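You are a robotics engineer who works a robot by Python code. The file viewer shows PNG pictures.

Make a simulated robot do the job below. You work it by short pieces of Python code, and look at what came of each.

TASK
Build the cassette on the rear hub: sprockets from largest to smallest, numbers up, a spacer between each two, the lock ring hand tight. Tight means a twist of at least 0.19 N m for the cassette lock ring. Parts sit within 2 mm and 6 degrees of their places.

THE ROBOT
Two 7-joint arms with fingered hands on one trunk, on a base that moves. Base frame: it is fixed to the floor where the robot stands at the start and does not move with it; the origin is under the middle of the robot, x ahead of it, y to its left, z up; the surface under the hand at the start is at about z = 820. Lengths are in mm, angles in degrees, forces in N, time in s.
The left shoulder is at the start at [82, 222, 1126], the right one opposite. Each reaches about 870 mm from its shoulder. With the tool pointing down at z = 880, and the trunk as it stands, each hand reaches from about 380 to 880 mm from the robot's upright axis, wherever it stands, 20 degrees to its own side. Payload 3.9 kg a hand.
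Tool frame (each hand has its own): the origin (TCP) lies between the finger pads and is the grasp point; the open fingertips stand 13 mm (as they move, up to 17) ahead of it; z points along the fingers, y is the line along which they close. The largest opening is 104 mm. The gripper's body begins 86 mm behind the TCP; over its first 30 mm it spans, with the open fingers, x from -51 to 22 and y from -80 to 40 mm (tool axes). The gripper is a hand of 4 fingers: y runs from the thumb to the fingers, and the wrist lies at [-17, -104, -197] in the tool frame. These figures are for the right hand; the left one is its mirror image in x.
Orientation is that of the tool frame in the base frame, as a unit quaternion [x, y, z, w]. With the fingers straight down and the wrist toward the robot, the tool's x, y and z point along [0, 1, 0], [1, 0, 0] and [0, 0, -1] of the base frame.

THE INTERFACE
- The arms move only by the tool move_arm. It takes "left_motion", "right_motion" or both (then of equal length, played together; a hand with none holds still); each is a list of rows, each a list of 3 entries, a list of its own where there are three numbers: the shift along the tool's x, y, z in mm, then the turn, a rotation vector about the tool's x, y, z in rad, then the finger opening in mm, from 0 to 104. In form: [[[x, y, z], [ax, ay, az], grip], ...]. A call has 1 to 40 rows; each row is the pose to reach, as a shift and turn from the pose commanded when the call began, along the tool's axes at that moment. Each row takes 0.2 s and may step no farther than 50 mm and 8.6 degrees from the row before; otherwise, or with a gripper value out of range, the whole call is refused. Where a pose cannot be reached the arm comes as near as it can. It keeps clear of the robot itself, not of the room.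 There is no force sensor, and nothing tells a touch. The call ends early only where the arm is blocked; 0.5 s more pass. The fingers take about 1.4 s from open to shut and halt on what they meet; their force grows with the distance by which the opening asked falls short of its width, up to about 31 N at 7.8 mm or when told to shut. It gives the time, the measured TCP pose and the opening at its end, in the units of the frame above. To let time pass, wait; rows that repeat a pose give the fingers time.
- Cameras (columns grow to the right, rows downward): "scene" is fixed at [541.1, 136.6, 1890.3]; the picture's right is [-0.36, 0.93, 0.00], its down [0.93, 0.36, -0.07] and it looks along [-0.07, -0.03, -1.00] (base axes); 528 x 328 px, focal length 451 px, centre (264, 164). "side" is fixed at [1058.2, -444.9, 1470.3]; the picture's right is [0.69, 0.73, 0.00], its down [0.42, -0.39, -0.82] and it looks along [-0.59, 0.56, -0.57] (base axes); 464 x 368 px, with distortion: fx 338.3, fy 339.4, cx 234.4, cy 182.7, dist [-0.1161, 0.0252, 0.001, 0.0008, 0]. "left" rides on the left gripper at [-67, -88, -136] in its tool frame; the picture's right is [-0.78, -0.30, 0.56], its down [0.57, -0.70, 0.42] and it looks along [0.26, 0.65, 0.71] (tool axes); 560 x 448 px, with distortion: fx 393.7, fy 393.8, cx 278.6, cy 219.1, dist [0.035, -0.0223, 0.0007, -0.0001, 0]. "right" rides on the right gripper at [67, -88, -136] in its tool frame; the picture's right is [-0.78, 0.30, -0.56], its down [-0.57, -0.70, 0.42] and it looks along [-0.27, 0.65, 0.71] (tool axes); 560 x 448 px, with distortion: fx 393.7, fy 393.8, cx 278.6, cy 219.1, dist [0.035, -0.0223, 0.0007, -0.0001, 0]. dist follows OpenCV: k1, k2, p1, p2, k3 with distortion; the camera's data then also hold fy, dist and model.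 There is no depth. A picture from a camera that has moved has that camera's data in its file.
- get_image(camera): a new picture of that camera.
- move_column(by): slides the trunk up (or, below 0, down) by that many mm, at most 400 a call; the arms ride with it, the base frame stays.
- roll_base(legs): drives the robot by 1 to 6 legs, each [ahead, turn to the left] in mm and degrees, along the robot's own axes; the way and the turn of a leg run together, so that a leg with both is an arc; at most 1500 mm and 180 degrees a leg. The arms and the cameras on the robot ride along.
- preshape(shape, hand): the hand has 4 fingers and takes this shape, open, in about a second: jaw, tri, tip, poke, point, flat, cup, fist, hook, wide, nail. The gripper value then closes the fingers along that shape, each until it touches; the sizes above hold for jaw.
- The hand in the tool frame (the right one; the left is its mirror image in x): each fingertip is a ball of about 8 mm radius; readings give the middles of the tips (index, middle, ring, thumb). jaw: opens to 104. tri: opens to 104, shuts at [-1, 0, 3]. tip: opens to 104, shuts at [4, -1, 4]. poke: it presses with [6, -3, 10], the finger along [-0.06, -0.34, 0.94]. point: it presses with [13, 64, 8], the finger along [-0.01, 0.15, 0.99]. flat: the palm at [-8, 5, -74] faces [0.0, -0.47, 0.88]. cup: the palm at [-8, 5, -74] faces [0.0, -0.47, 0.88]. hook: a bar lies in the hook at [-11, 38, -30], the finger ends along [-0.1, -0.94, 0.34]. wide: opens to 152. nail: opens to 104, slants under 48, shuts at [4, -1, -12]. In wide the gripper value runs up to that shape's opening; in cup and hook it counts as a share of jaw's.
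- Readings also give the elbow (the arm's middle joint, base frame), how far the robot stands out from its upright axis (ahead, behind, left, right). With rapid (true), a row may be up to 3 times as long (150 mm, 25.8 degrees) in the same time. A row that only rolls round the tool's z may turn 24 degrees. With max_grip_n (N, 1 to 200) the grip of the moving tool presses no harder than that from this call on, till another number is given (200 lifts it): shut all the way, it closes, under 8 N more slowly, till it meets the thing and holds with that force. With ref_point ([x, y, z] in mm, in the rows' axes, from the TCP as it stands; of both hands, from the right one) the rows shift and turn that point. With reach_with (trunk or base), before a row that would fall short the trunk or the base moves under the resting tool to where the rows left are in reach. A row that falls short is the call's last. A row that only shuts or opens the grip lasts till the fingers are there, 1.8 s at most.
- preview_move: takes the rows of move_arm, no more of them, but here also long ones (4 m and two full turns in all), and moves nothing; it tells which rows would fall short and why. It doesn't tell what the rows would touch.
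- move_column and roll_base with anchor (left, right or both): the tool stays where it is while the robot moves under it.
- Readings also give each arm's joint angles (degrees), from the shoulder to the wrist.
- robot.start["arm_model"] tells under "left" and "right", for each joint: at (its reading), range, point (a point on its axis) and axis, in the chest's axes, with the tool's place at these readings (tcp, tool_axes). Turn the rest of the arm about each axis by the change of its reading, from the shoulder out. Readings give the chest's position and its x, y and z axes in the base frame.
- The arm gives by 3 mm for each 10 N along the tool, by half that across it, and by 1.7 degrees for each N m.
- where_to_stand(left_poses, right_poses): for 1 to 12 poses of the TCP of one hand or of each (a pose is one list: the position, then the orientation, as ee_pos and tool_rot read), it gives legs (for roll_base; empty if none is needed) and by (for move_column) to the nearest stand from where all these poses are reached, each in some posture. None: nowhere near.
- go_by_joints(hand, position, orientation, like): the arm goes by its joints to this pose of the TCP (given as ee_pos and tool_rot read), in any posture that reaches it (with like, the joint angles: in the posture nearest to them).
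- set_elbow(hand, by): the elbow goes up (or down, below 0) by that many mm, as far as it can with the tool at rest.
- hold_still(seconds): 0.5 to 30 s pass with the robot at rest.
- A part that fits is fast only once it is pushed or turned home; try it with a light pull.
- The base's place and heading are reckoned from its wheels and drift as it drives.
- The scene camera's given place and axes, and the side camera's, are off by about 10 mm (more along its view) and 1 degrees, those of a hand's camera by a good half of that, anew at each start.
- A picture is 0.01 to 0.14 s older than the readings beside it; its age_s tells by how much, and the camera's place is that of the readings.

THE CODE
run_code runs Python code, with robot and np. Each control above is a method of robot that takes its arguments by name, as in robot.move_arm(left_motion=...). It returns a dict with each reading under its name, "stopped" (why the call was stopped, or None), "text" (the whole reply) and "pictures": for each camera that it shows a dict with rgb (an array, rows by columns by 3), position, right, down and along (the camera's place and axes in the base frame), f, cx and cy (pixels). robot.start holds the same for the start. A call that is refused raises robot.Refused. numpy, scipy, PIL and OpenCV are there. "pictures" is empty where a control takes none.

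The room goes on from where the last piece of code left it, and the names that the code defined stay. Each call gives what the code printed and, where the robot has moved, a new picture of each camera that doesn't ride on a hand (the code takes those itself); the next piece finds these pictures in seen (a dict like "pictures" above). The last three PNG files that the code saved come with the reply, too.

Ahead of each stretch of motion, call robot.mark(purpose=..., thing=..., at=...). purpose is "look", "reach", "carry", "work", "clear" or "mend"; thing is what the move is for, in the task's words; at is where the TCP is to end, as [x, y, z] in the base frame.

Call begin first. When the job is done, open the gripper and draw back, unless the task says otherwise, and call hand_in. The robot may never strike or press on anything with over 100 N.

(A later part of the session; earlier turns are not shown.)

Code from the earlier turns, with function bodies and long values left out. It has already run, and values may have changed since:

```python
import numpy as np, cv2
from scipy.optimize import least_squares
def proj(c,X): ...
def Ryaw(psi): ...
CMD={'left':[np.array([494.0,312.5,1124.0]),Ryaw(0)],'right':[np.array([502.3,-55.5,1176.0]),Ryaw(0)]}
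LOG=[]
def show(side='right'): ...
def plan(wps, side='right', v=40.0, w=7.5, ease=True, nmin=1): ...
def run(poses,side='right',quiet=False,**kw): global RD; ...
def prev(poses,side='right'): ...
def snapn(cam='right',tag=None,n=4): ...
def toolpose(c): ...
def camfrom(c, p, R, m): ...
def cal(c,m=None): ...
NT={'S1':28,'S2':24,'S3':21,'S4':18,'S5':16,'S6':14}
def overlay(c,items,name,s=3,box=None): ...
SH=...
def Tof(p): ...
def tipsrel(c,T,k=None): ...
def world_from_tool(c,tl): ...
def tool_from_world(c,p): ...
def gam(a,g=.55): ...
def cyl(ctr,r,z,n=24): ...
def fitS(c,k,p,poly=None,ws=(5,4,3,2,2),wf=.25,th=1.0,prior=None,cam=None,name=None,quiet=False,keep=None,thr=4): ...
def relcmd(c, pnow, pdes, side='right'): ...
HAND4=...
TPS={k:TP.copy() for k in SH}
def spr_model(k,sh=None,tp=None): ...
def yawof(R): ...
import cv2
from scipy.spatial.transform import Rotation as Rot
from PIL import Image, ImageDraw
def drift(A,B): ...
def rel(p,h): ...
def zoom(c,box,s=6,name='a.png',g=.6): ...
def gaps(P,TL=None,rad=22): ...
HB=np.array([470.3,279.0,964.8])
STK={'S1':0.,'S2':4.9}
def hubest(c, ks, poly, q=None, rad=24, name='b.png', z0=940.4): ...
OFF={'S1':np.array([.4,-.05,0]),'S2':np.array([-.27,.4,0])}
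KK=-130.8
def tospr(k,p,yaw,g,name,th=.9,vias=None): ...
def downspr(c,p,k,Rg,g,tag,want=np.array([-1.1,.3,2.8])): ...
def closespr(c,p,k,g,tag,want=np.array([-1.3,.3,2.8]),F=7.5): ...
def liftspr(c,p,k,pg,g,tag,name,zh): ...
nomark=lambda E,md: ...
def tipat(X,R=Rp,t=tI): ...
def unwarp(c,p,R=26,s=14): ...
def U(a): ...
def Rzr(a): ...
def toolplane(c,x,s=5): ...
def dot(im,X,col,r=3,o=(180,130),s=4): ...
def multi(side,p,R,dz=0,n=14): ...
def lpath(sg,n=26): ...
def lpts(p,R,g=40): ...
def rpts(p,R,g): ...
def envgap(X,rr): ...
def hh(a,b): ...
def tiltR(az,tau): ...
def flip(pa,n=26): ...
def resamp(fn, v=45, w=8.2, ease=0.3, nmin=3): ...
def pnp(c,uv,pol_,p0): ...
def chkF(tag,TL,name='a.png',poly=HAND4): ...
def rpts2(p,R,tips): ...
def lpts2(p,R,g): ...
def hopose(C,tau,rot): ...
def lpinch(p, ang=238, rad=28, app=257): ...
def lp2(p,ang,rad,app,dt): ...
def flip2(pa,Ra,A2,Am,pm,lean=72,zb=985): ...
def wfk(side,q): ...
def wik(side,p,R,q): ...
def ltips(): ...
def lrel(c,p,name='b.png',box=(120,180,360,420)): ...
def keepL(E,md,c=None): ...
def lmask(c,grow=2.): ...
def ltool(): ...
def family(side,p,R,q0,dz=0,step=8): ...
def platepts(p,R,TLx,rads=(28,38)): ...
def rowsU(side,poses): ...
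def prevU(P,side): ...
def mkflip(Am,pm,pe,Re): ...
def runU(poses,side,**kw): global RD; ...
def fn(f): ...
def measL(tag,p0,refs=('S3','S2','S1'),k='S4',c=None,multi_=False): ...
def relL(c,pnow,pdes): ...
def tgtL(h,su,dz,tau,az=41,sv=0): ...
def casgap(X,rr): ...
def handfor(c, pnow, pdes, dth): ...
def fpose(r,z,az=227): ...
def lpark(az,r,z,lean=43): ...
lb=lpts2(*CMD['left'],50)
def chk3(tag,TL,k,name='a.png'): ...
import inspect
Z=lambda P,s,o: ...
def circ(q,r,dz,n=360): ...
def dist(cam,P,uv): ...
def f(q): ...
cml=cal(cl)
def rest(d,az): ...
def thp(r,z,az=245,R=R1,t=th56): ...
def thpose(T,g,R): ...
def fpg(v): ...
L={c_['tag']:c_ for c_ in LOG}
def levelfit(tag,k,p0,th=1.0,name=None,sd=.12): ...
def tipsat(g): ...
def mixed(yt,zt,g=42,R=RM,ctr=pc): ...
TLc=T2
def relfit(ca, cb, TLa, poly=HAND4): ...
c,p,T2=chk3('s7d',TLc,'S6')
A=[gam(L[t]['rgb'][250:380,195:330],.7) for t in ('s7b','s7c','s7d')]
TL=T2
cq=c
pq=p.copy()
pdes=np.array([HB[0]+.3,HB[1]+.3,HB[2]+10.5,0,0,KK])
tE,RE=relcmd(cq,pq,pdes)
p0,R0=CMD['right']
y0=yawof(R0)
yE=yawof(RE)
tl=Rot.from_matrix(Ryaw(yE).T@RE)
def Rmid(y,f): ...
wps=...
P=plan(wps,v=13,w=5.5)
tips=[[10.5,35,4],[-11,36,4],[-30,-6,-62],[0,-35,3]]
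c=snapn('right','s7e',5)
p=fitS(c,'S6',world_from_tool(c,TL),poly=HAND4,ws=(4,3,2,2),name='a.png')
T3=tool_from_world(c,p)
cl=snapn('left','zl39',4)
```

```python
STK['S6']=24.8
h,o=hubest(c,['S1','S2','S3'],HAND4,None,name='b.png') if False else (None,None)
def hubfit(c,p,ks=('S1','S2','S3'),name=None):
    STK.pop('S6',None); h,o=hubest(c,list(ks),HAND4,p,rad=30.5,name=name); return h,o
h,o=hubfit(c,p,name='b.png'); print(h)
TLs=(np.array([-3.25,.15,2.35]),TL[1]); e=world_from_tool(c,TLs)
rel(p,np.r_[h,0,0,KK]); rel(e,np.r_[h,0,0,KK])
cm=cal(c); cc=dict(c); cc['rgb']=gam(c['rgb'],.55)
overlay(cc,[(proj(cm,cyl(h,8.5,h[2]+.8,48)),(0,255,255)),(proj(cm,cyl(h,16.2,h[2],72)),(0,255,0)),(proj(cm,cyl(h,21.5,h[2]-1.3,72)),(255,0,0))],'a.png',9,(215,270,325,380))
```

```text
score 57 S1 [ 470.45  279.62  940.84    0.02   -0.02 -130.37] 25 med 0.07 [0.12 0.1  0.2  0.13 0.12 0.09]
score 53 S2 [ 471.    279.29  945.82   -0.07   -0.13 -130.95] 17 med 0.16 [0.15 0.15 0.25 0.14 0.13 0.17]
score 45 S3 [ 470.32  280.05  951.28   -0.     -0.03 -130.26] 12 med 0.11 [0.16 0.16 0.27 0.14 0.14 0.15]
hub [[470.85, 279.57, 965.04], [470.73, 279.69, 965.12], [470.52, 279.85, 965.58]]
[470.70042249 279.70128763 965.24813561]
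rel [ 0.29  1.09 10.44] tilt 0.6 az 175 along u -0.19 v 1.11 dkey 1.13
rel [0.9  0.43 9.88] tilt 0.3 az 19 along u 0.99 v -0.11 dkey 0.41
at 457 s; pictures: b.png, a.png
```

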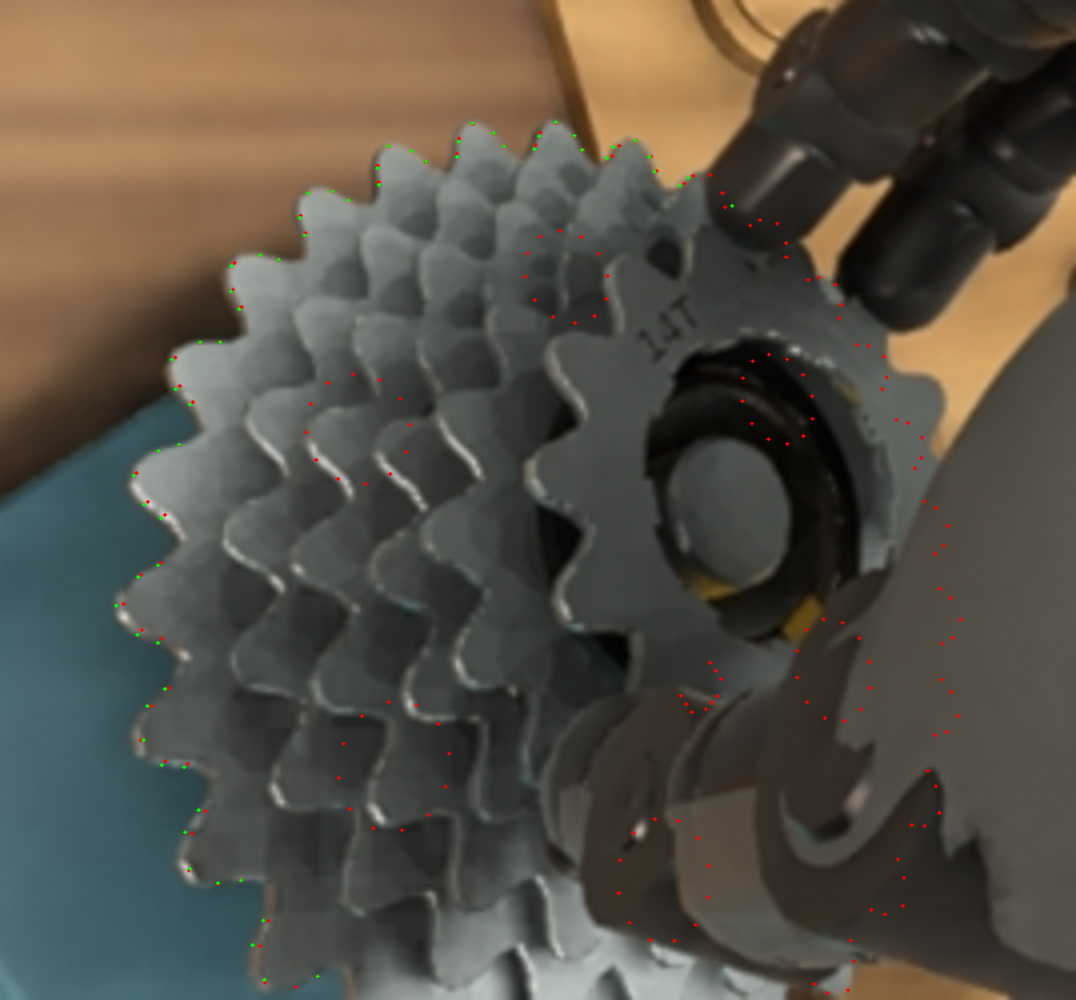

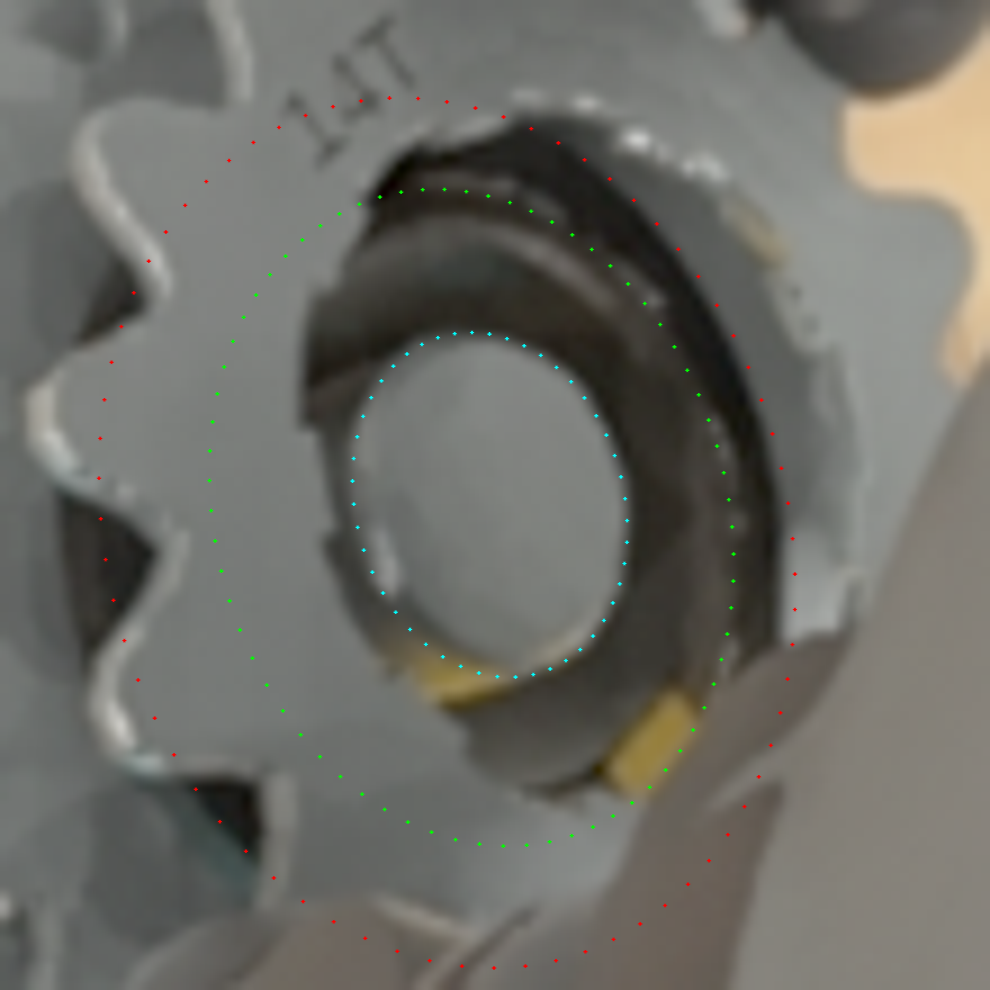

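```python
pm=(p+e)/2; pm[5]=(p[5]+((e[5]-p[5]+180)%360-180)/2+0)
print(pm)
t,Rn=relcmd(c,pm,np.r_[h[:2],h[2]+6.0,0,0,-130.6])
p0,R0=CMD['right']
run(plan([(t,Rn,46)],v=2.2,nmin=3))
def meas6(tag,TLs,name='a.png'):
    c=snapn('right',tag,6); L[tag]=c
    e=world_from_tool(c,TLs); p=fitS(c,'S6',e,poly=HAND4,ws=(3,2,2),name=name); tipsrel(c,Tof(p),'S6')
    h,o=hubfit(c,p); rel(p,np.r_[h,0,0,-130.6]); rel(e,np.r_[h,0,0,-130.6]); return c,p,e,h
c,p,e,h=meas6('s7f',TLs); zoom(c,(200,250,330,390),7,'c.png',.55)
cl=snapn('left','zl40',4); zoom(cl,(240,140,340,220),10,'b.png',.6)
```

```text
[ 471.29586809  280.46266686  975.41011015   -0.07071459   -0.17470791 -130.03056971]
t 458.1 stop None pos [471.7, 280.3, 974.1] d [-0.1 -0.8  0.2] yaw -16.8 drot [-0.11 -0.18  0.3 ] grip 53.0
   tips [[9.6, 33.1, 4.5], [-11.3, 35.8, 3.7], [-30.3, -5.9, -61.6], [-0.1, -35.0, 3.1]] q [93.3, 18.6, -103.1, 98.7, 68.1, -90.8, 145.0] elbow [463.9, 0.0, 1325.7] chest [37.6, 8.7, 1301.0]
S6 [ 470.47  278.31  972.74   -0.05   -0.35 -130.17] 19 med 0.21 [0.34 0.48 0.73 0.33 0.51 0.12]
   tip r 35.9 ang 133.2 h -3.9 frac 0.18
   tip r 37.5 ang 100.0 h -2.2 frac 0.89
   tip r 25.2 ang 12.9 h 64.3 frac 0.50
   tip r 34.4 ang -70.9 h -1.4 frac 0.25
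   in tool [-2.71 -0.74  1.47] axis [-2.51 -0.5 ] tool [471.98 280.75 974.09]
score 64 S1 [ 470.32  279.03  941.05    0.09   -0.06 -130.43] 28 med 0.10 [0.1  0.1  0.2  0.13 0.12 0.07]
score 52 S2 [ 470.5   278.34  945.92    0.05    0.01 -131.54] 16 med 0.20 [0.16 0.15 0.27 0.14 0.13 0.17]
score 35 S3 [ 470.17  279.3   951.47    0.     -0.05 -130.31] 13 med 0.31 [0.18 0.17 0.3  0.15 0.14 0.17]
hub [[470.72, 278.98, 965.25], [470.23, 278.74, 965.22], [470.37, 279.1, 965.77]]
rel [ 0.03 -0.63  7.33] tilt 0.4 az 171 along u -0.12 v -0.61 dkey 0.43
rel [ 0.72 -1.44  6.47] tilt 0.3 az 356 along u 0.81 v 1.39 dkey -0.32
at 458 s; pictures: scene, side, a.png, c.png, b.png
```

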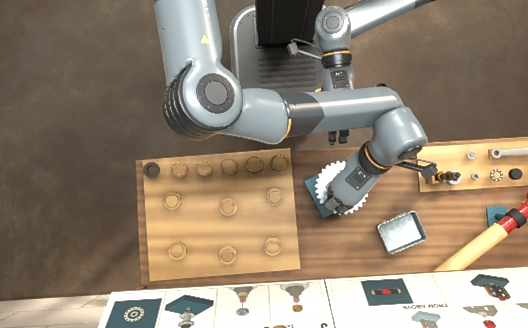

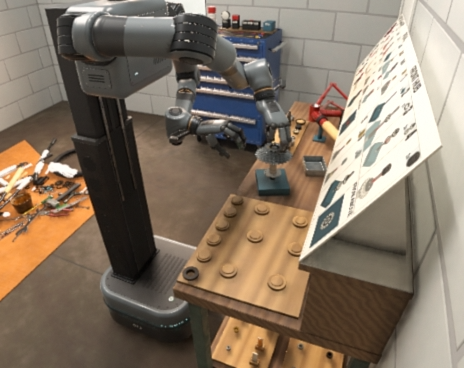

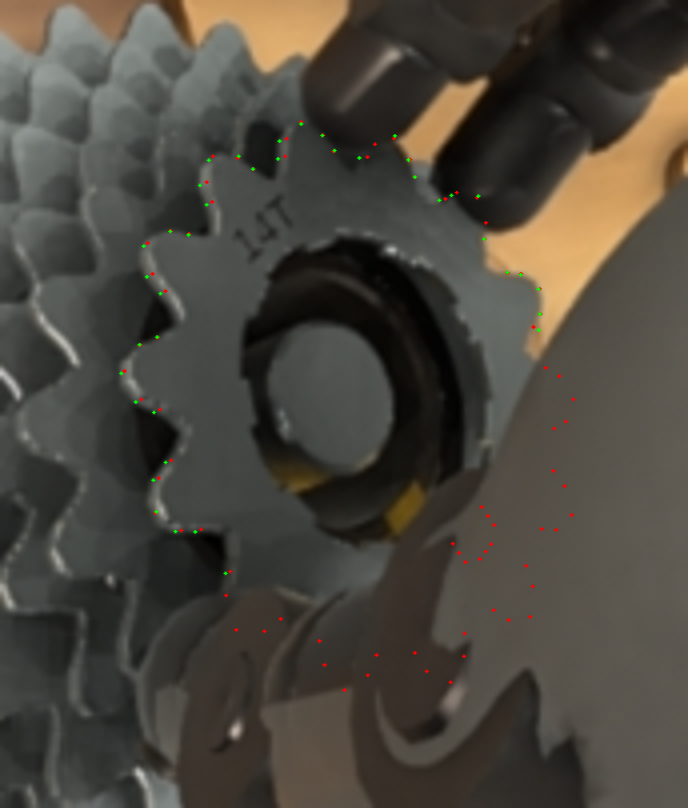

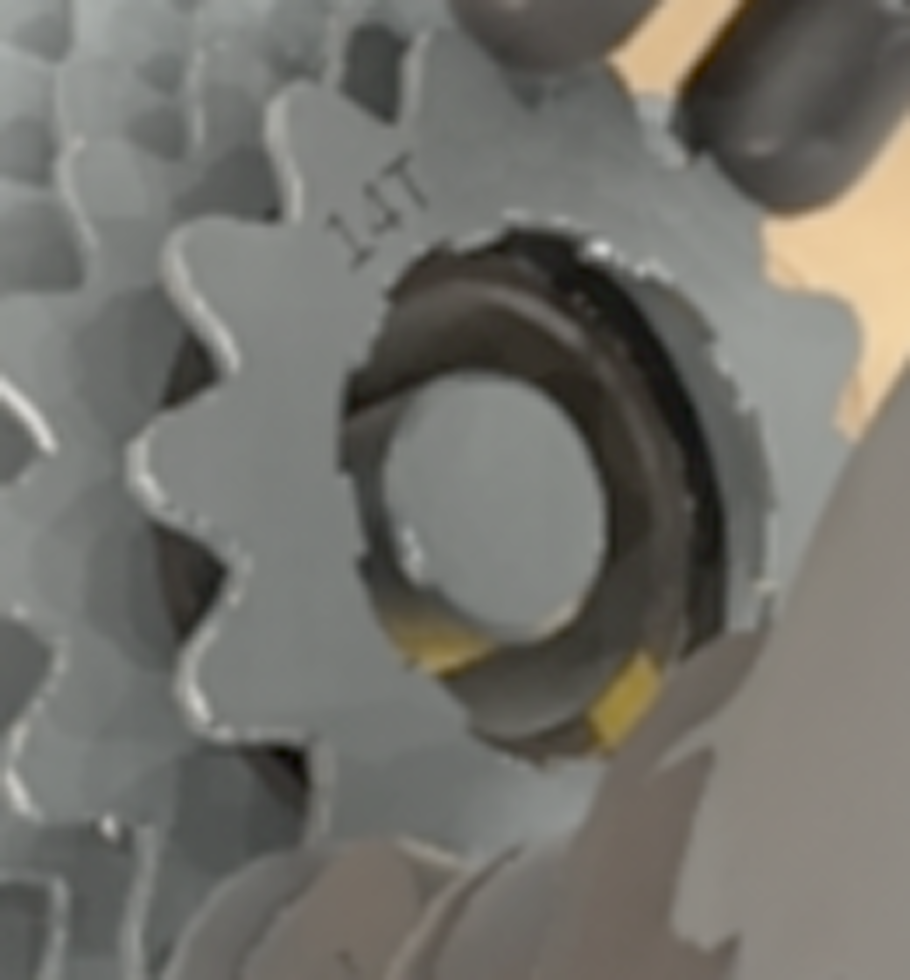

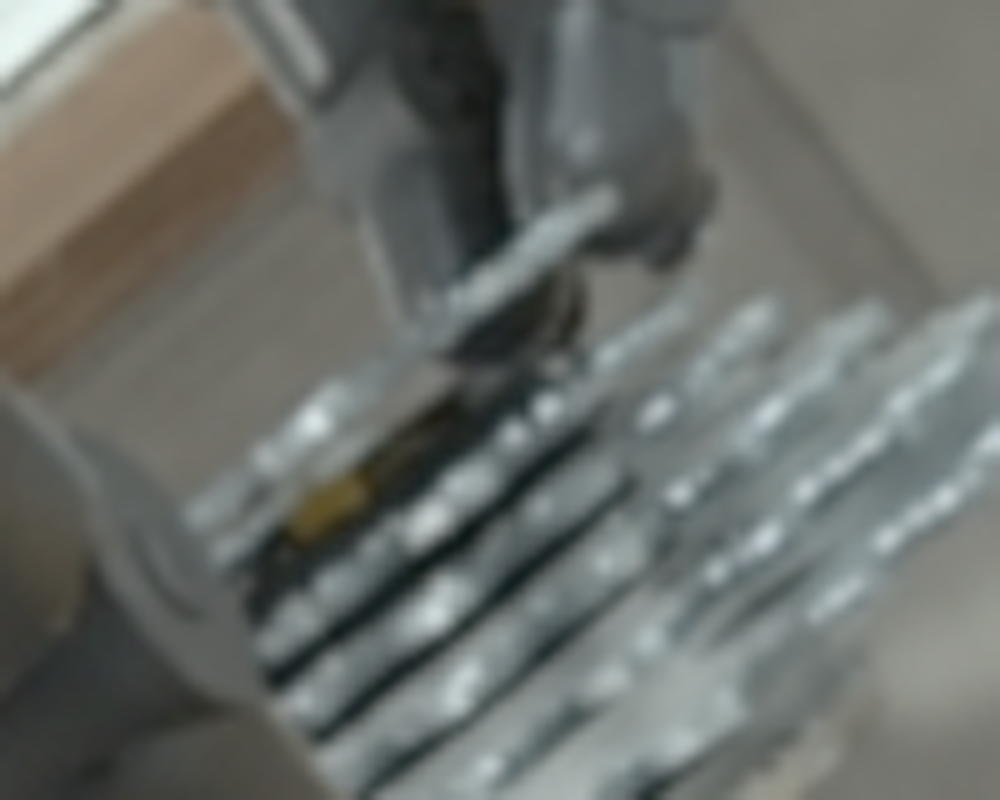

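```python
TLs=tool_from_world(c,p)
p0,R0=CMD['right']
run([(p0+[-.1,.5,-1.3],R0,46),(p0+[-.15,.7,-2.5],R0,46)])
c,p,e,h=meas6('s7g',TLs); zoom(c,(200,250,330,390),7,'c.png',.55)
cl=snapn('left','zl41',4); zoom(cl,(240,140,340,220),10,'b.png',.6)
```

```text
t 459.0 stop None pos [472.0, 281.0, 971.4] d [ 0.3 -0.8 -0. ] yaw -16.8 drot [-0.06 -0.44  0.3 ] grip 53.0
   tips [[9.6, 33.1, 4.5], [-11.0, 36.1, 3.8], [-30.3, -5.9, -61.6], [-0.1, -35.0, 3.1]] q [93.0, 18.4, -103.2, 98.3, 67.9, -90.6, 145.0] elbow [460.9, 0.1, 1322.5] chest [37.5, 8.9, 1301.0]
S6 [ 469.82  279.82  968.76    0.28   -0.14 -130.09] 18 med 0.20 [0.34 0.48 0.71 0.33 0.48 0.13]
   tip r 36.4 ang 132.0 h -4.7 frac 0.13
   tip r 38.5 ang 99.9 h -2.9 frac 0.89
   tip r 25.2 ang 13.1 h 63.4 frac 0.51
   tip r 33.7 ang -70.2 h -2.7 frac 0.27
   in tool [-2.27 -1.35  0.49] axis [-2.9 -0.1] tool [471.77 281.63 969.14]
score 59 S1 [ 469.24  279.35  938.98   -0.04   -0.03 -130.39] 23 med 0.08 [0.13 0.11 0.2  0.13 0.12 0.1 ]
score 51 S2 [ 469.65  278.91  943.84   -0.01   -0.08 -131.14] 15 med 0.07 [0.15 0.13 0.22 0.14 0.13 0.16]
score 41 S3 [ 469.39  279.53  948.83   -0.     -0.06 -130.13] 14 med 0.22 [0.19 0.18 0.31 0.15 0.14 0.16]
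hub [[469.64, 279.3, 963.18], [469.38, 279.31, 963.14], [469.59, 279.33, 963.13]]
rel [0.28 0.51 5.61] tilt 0.3 az 243 along u -0.58 v -0.02 dkey 0.51
rel [ 0.72 -0.12  4.64] tilt 0.5 az 153 along u -0.70 v 0.22 dkey 0.39
at 459 s; pictures: scene, side, a.png, c.png, b.png
```

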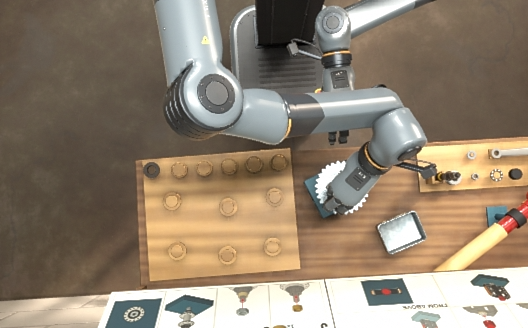

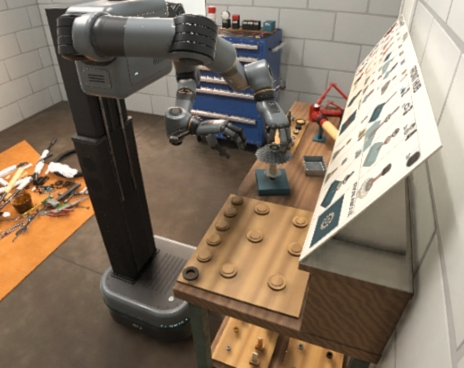

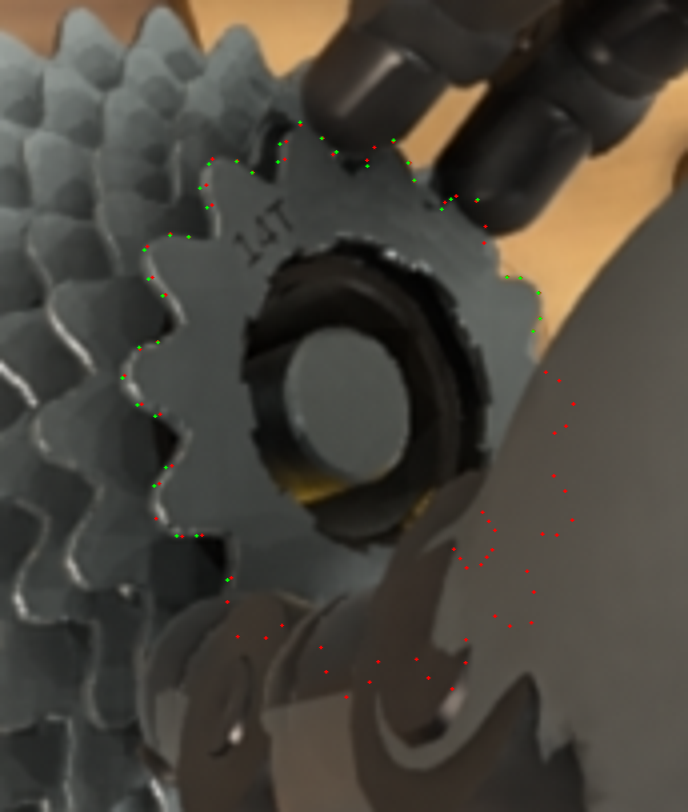

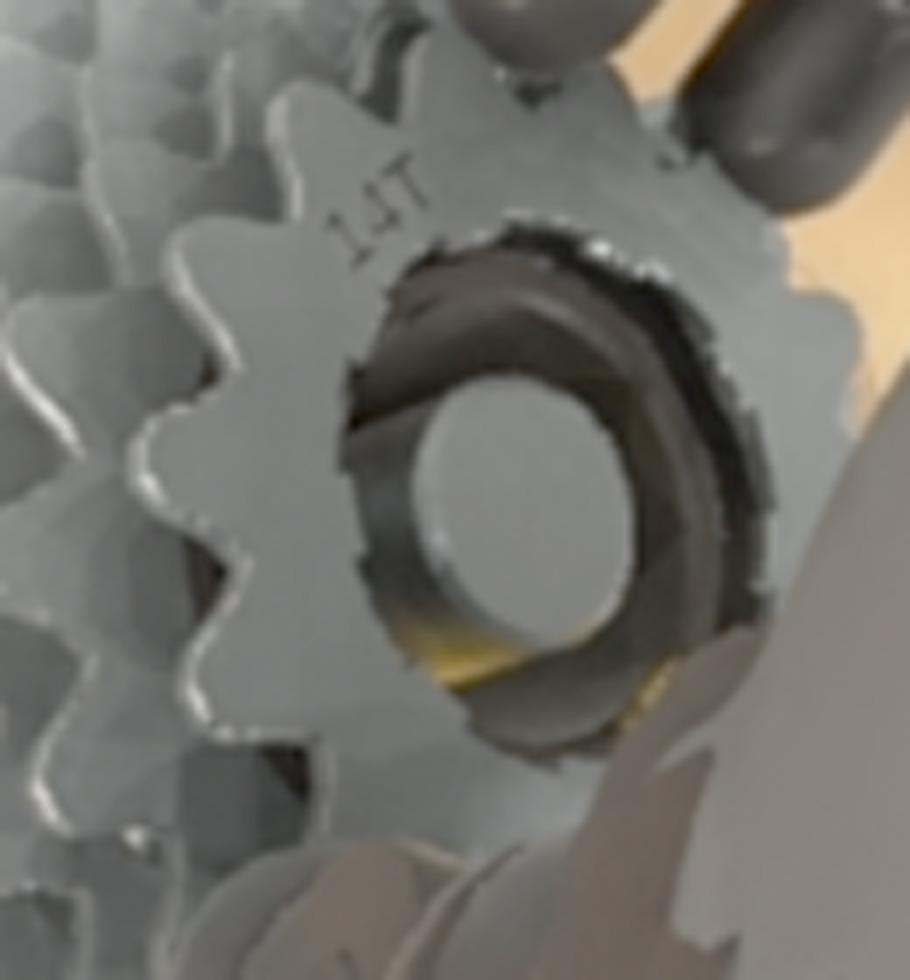

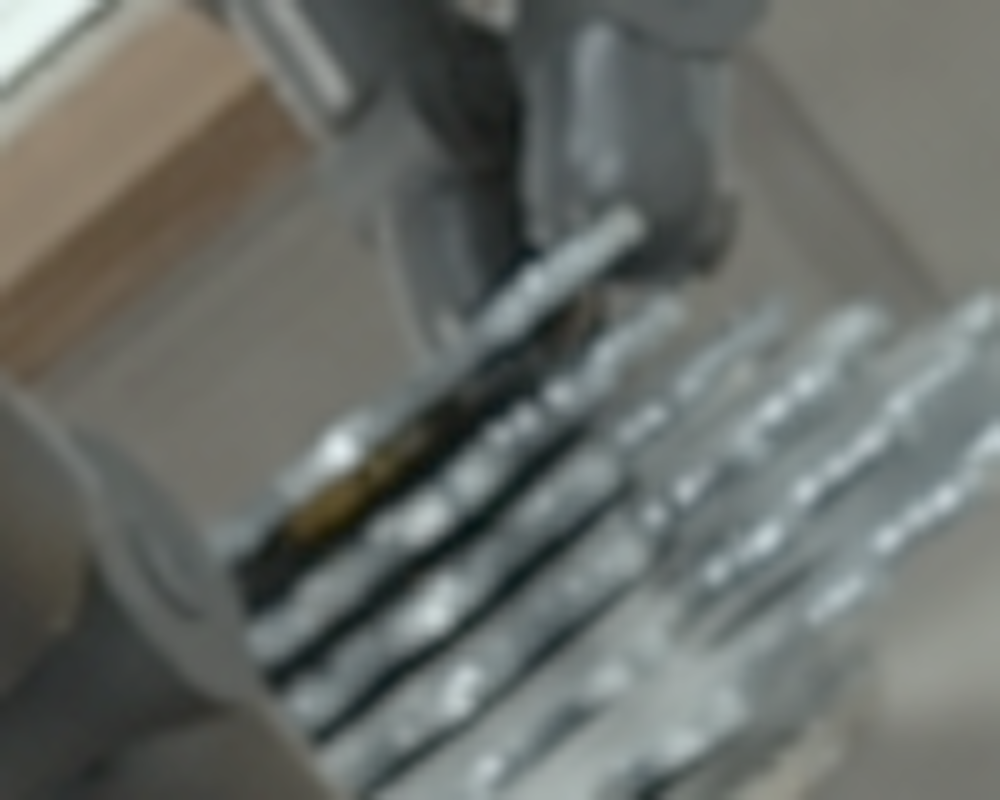

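```python
TLs=(TLs[0]+np.array([-.1,.13,.2]),TLs[1])
p0,R0=CMD['right']
run([(p0+[-.7,.2,-1.2],R0,46)])
c,p,e,h=meas6('s7h',TLs); zoom(c,(200,250,330,390),7,'c.png',.55)
cl=snapn('left','zl42',4); zoom(cl,(240,140,340,220),10,'b.png',.6)
```

```text
t 459.3 stop None pos [472.9, 281.2, 970.2] d [ 1.9 -0.8 -0. ] yaw -16.9 drot [-0.06 -0.44  0.21] grip 53.0
   tips [[9.6, 33.1, 4.5], [-11.0, 36.1, 3.8], [-30.3, -5.9, -61.6], [-0.1, -35.0, 3.1]] q [93.0, 18.4, -103.3, 98.2, 67.9, -90.6, 145.0] elbow [460.9, 0.1, 1322.5] chest [37.5, 8.8, 1301.0]
S6 [ 470.59  278.86  967.29    0.9     0.32 -130.1 ] 20 med 0.12 [0.34 0.48 0.7  0.3  0.43 0.12]
   tip r 35.7 ang 133.5 h -3.5 frac 0.19
   tip r 37.4 ang 100.6 h -1.5 frac 0.92
   tip r 24.4 ang 8.8 h 64.5 frac 0.34
   tip r 34.7 ang -71.3 h -2.1 frac 0.23
   in tool [-2.97 -0.39  1.45] axis [-3.35  0.52] tool [471.84 281.65 968.61]
score 56 S1 [ 469.88  279.42  938.78   -0.04   -0.11 -130.39] 23 med 0.10 [0.13 0.1  0.2  0.13 0.12 0.1 ]
score 50 S2 [ 470.12  278.87  943.61   -0.01   -0.08 -131.4 ] 13 med 0.07 [0.18 0.15 0.25 0.15 0.13 0.2 ]
score 42 S3 [ 469.75  279.78  949.1    -0.05   -0.16 -130.18] 12 med 0.17 [0.18 0.17 0.27 0.15 0.14 0.19]
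hub [[470.28, 279.37, 962.98], [469.85, 279.27, 962.91], [469.95, 279.58, 963.4]]
rel [ 0.56 -0.55  4.2 ] tilt 1.0 az 289 along u 0.70 v -0.35 dkey 0.50
rel [ 0.39 -0.34  3.97] tilt 0.5 az 155 along u -0.50 v -0.14 dkey 0.37
at 459 s; pictures: scene, side, a.png, c.png, b.png
```

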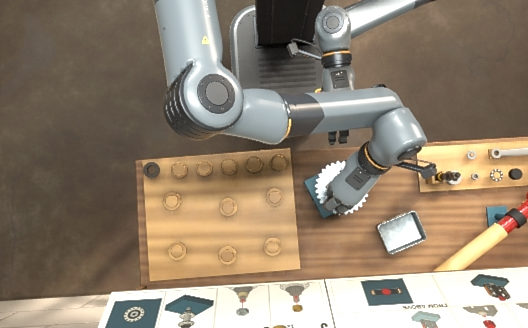

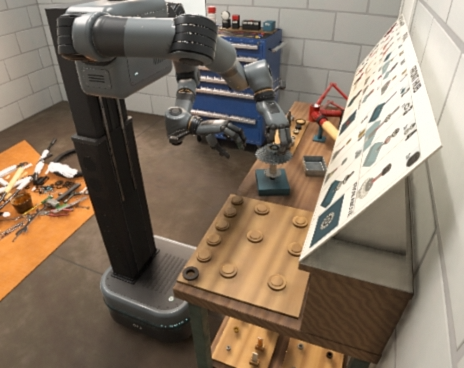

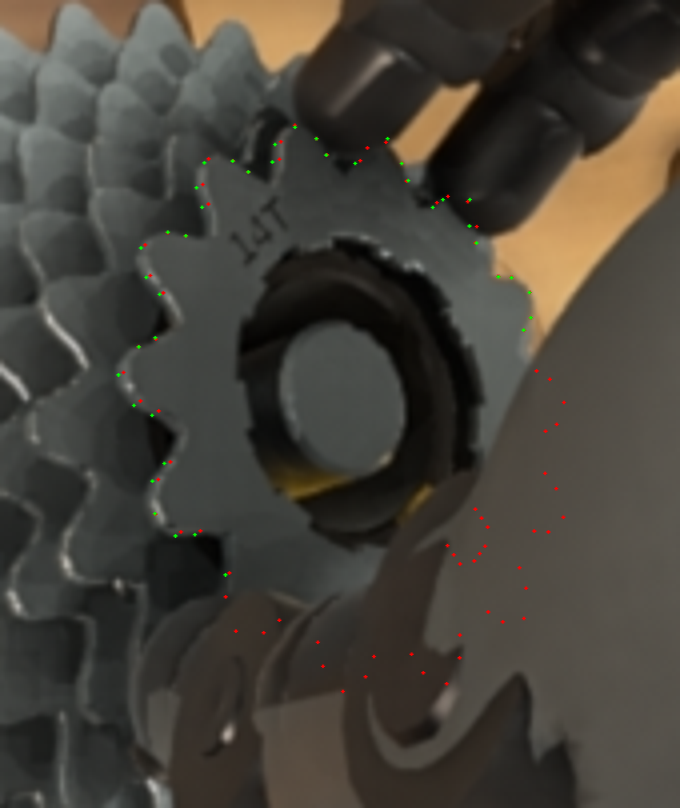

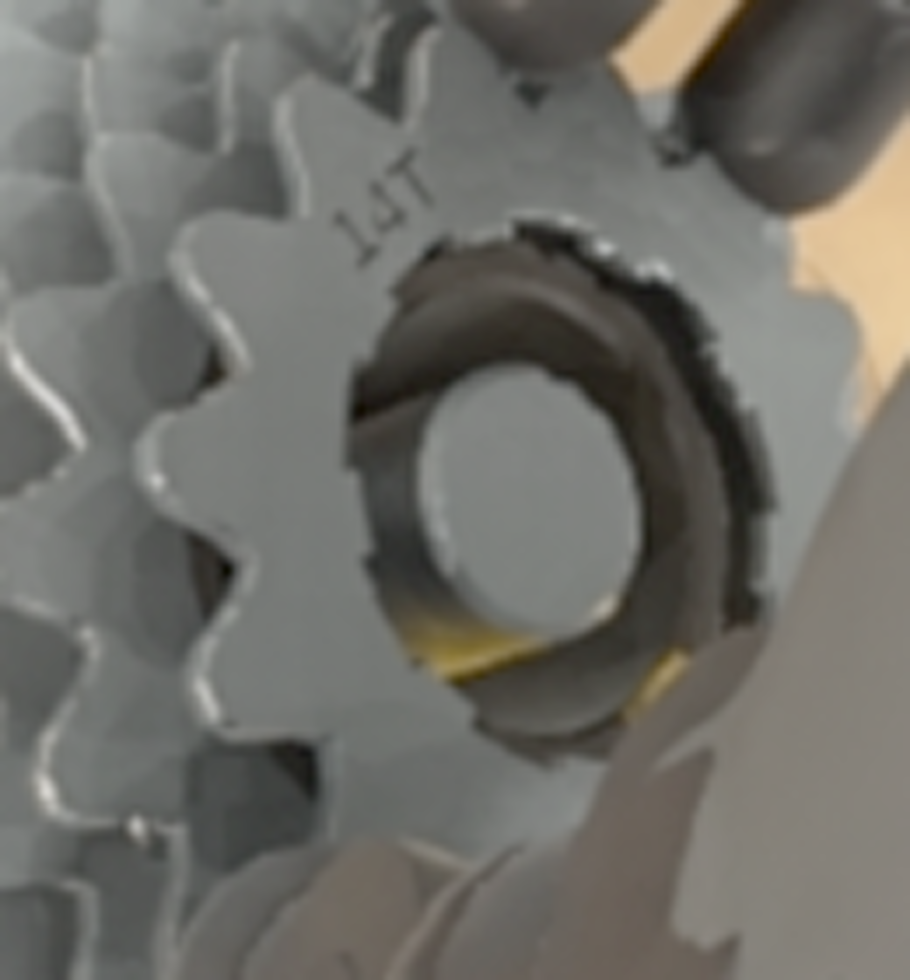

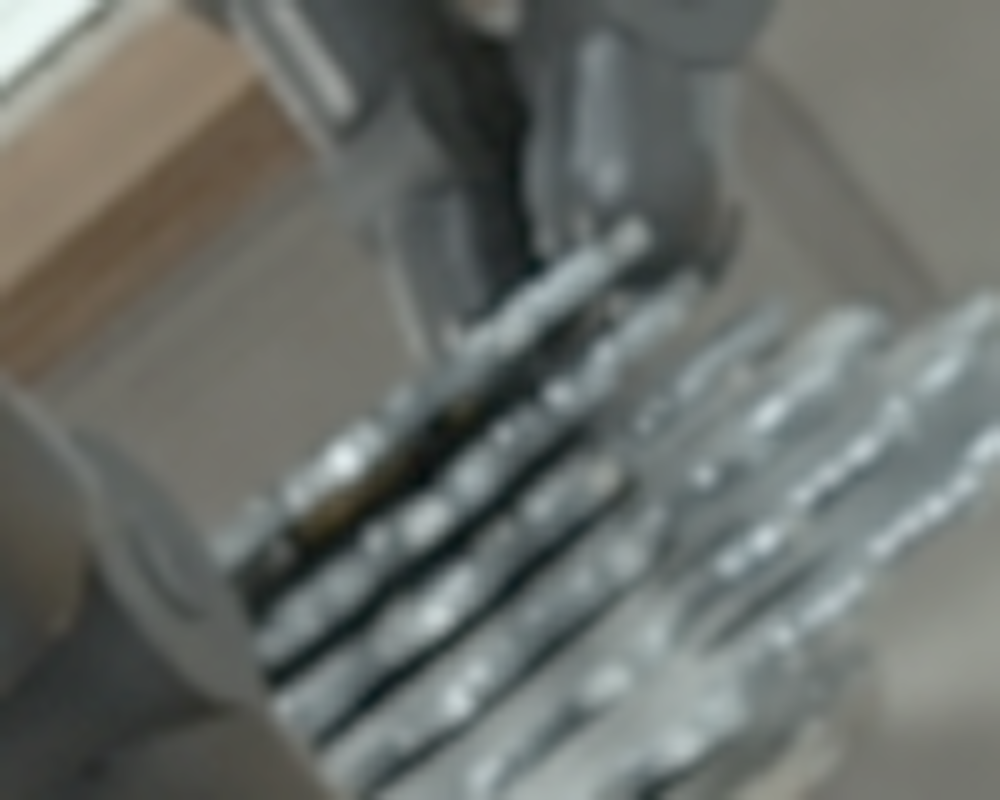

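```python
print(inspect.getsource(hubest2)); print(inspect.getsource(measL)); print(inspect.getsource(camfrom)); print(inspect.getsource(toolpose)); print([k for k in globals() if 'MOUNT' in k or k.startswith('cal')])
def outline(k,p,dz=0):
    Rt_,dep,_,_,ph=SH[k]; N=NT[k]; a,b=TPS[k][1:3]; pa=2*np.pi/N; pts=[]
    for i in range(N):
        t0=i*pa+np.radians(ph)
        for r_,f_ in ((Rt_-dep,-b),(Rt_,-a),(Rt_,a),(Rt_-dep,b)): pts.append([r_*np.cos(t0+f_*pa),r_*np.sin(t0+f_*pa),dz])
    T=Tof(p); return T[0]+np.array(pts)@T[1].T
cml=cal(cl); print(cml['position'],cl['position'])
```

```text
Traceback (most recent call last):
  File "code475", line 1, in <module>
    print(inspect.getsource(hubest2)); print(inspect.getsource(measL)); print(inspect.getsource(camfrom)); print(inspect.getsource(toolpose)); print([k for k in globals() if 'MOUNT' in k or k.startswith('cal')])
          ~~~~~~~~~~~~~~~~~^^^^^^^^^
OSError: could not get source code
at 459 s; pictures: none, as the robot has not moved
```

```python
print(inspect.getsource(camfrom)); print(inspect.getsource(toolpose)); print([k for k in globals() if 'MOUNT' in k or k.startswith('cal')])
def outline(k,p,dz=0):
    Rt_,dep,_,_,ph=SH[k]; N=NT[k]; a,b=TPS[k][1:3]; pa=2*np.pi/N; pts=[]
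    for i in range(N):
        t0=i*pa+np.radians(ph)
        for r_,f_ in ((Rt_-dep,-b),(Rt_,-a),(Rt_,a),(Rt_-dep,b)): pts.append([r_*np.cos(t0+f_*pa),r_*np.sin(t0+f_*pa),dz])
    T=Tof(p); return T[0]+np.array(pts)@T[1].T
cml=cal(cl); print(cml['position'],cl['position'],cml['along'],cl['along'])
```

```text
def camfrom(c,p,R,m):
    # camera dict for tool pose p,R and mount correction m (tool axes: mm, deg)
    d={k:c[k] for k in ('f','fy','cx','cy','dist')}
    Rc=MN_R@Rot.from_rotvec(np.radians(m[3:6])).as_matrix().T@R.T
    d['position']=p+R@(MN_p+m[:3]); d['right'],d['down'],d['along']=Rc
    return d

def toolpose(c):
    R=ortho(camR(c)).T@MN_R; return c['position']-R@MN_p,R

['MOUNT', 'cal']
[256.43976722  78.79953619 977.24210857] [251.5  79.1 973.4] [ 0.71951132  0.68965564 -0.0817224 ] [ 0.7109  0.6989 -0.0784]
at 459 s; pictures: none, as the robot has not moved
```

```python
L={c_['tag']:c_ for c_ in LOG}
def lcam(v,c_):
    d={k:c_[k] for k in ('f','fy','cx','cy','dist')}; Rc=np.array([c_['right'],c_['down'],c_['along']],float); Rc=Rot.from_rotvec(np.radians(v[:3])).as_matrix()@Rc
    d['right'],d['down'],d['along']=Rc; d['position']=np.array(c_['position'],float)+np.array([0,0,v[3]])+Rc[2]*v[4]; return d
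H0=np.array([470.3,279.,964.8]); ZS={'S1':-24.2,'S2':-19.3,'S3':-14.3,'S4':-9.3,'S5':-4.4}
def rtip(cam,k,p):
    uv=proj(cam,outline(k,p,-.95)); t=uv@np.array([.81,-.585]); return uv[t.argmax()]
obs=Z([(932,279),(839,277),(762,290),(686,284),(627,271)],7,(220,130)); keyuv=Z([(372,418)],7,(220,130))
def fl(v):
    cam=lcam(v,L['zl39']); r=[rtip(cam,k,np.r_[H0[:2]-OFF[k][:2],H0[2]+ZS[k],0,0,-130.6])-o for k,o in zip(ZS,obs)]
    return np.r_[np.ravel(r),(proj(cam,H0+U(-130.6)*16.5+[0,0,-.6])-keyuv).ravel(),v[3]/3,v[4]/4,v[2]/.7]
s=least_squares(fl,np.zeros(5)); vL=s.x; print(vL.round(2),s.fun.round(1))
for tag,nm,pp_ in (('zl39','a.png',[.6,.75,10.15]),('zl42','b.png',[.5,-.45,4.1])):
    cam=lcam(vL,L[tag]); cc=dict(L[tag]); cc['rgb']=gam(cc['rgb'],.6)
    it=[(proj(cam,outline(k,np.r_[H0[:2]-OFF[k][:2],H0[2]+ZS[k],0,0,-130.6],-.95)),(0,255,0)) for k in ('S3','S4','S5')]+[(proj(cam,outline('S6',np.r_[H0+pp_,0,0,-130.2],-.95)),(255,0,0))]
    overlay(cc,it,nm,12,(250,145,335,220))
```

```text
[ 0.59 -1.31 -0.25 -0.4  -1.8 ] [-0.4  0.1  0.7  1.5 -0.5 -0.8  0.5 -0.6  0.4 -0.5 -0.7  0.4 -0.1 -0.4 -0.4]
at 459 s; pictures: a.png, b.png
```

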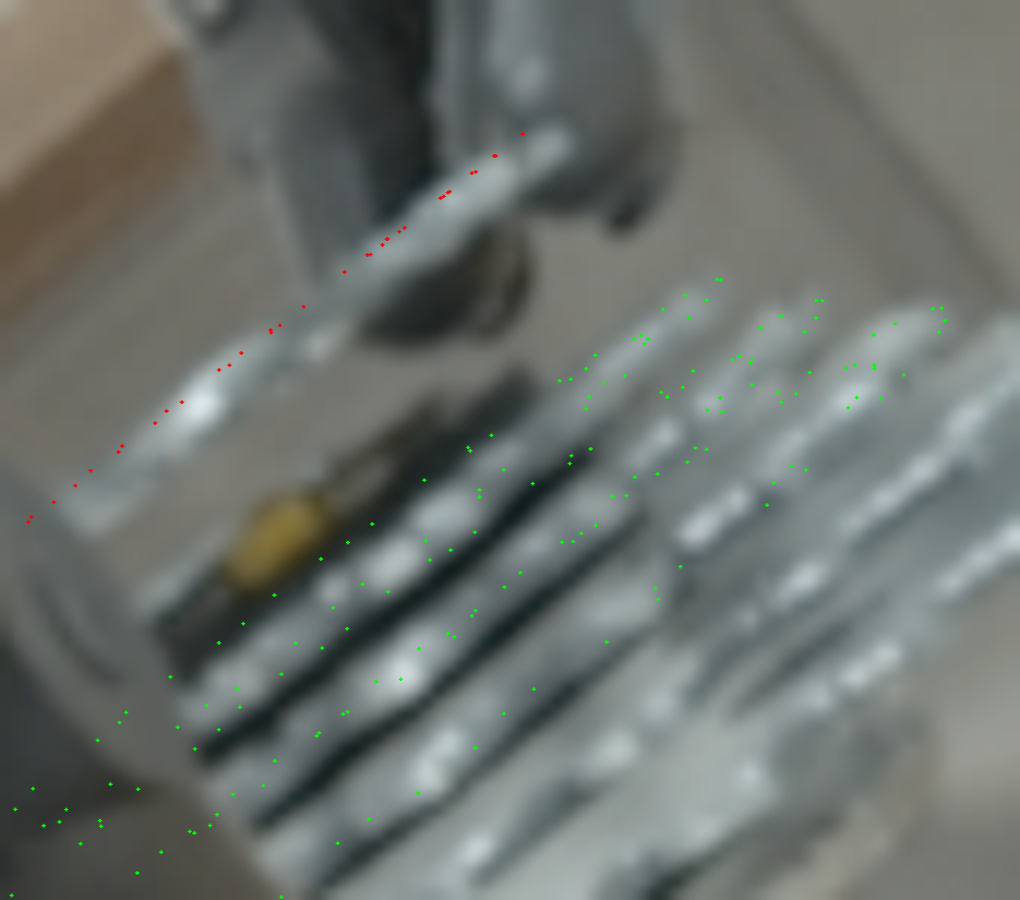

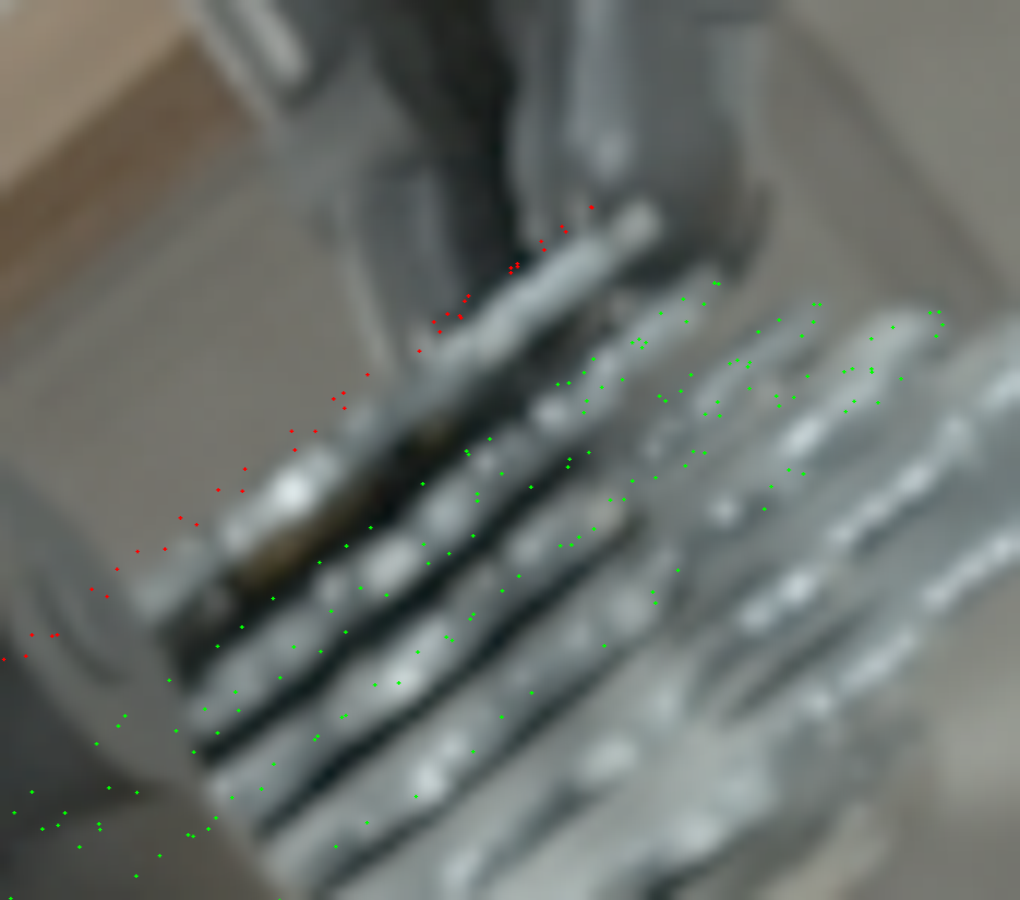

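```python
p0,R0=CMD['right']
run([(p0+[-.6,.8,.2],R0,46),(p0+[-1.25,1.6,.1],R0,46)])
c,p,e,h=meas6('s7i',TLs,None); zoom(c,(200,250,330,390),7,'c.png',.55)
cl=snapn('left','zl43',6)
def lov(c_,pp_,nm,tilt=(0,0)):
    cam=lcam(vL,c_); cc=dict(c_); cc['rgb']=gam(cc['rgb'],.6)
    it=[(proj(cam,outline(k,np.r_[H0[:2]-OFF[k][:2],H0[2]+ZS[k],0,0,-130.6],-.95)),(0,255,0)) for k in ('S4','S5')]+[(proj(cam,outline('S6',np.r_[H0+pp_,*tilt,-130.2],-.95)),(255,0,0))]
    overlay(cc,it,nm,12,(250,145,335,220))
lov(cl,[0,0,2.2],'b.png')
```

```text
t 460.2 stop None pos [470.5, 281.7, 971.6] d [ 0.8 -1.9  1.3] yaw -16.9 drot [-0.06 -0.44  0.21] grip 52.9
   tips [[10.2, 33.2, 4.5], [-11.0, 36.1, 3.8], [-30.3, -5.9, -61.6], [0.9, -34.9, 2.0]] q [92.9, 17.9, -103.1, 97.8, 68.0, -90.7, 144.9] elbow [461.5, 4.5, 1322.2] chest [37.4, 8.6, 1301.0]
S6 [ 470.55  280.48  967.94    0.18    0.35 -130.82] 20 med 0.13 [0.34 0.47 0.69 0.31 0.42 0.13]
   tip r 35.8 ang 135.0 h -3.0 frac 0.25
   tip r 37.2 ang 101.1 h -1.4 frac 0.93
   tip r 25.4 ang 10.1 h 64.6 frac 0.39
   tip r 34.9 ang -71.9 h -0.5 frac 0.21
   in tool [-2.73 -0.17  1.85] axis [-2.61  0.35] tool [471.52 283.12 969.67]
score 58 S1 [ 470.75  279.77  940.38    0.04    0.02 -130.34] 25 med 0.13 [0.12 0.1  0.19 0.13 0.12 0.09]
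score 47 S2 [ 471.28  279.5   945.52   -0.12   -0.04 -130.82] 19 med 0.22 [0.16 0.15 0.26 0.14 0.12 0.13]
score 42 S3 [ 470.77  280.02  950.47   -0.04   -0.06 -130.05] 12 med 0.11 [0.18 0.17 0.26 0.15 0.14 0.19]
hub [[471.15, 279.72, 964.58], [471.01, 279.9, 964.82], [470.97, 279.82, 964.77]]
rel [-0.5   0.67  3.22] tilt 0.4 az 332 along u -0.75 v -0.36 dkey -0.22
rel [-0.94  0.73  3.4 ] tilt 0.5 az 161 along u 1.13 v 0.38 dkey 0.44
at 460 s; pictures: scene, side, c.png, b.png
```

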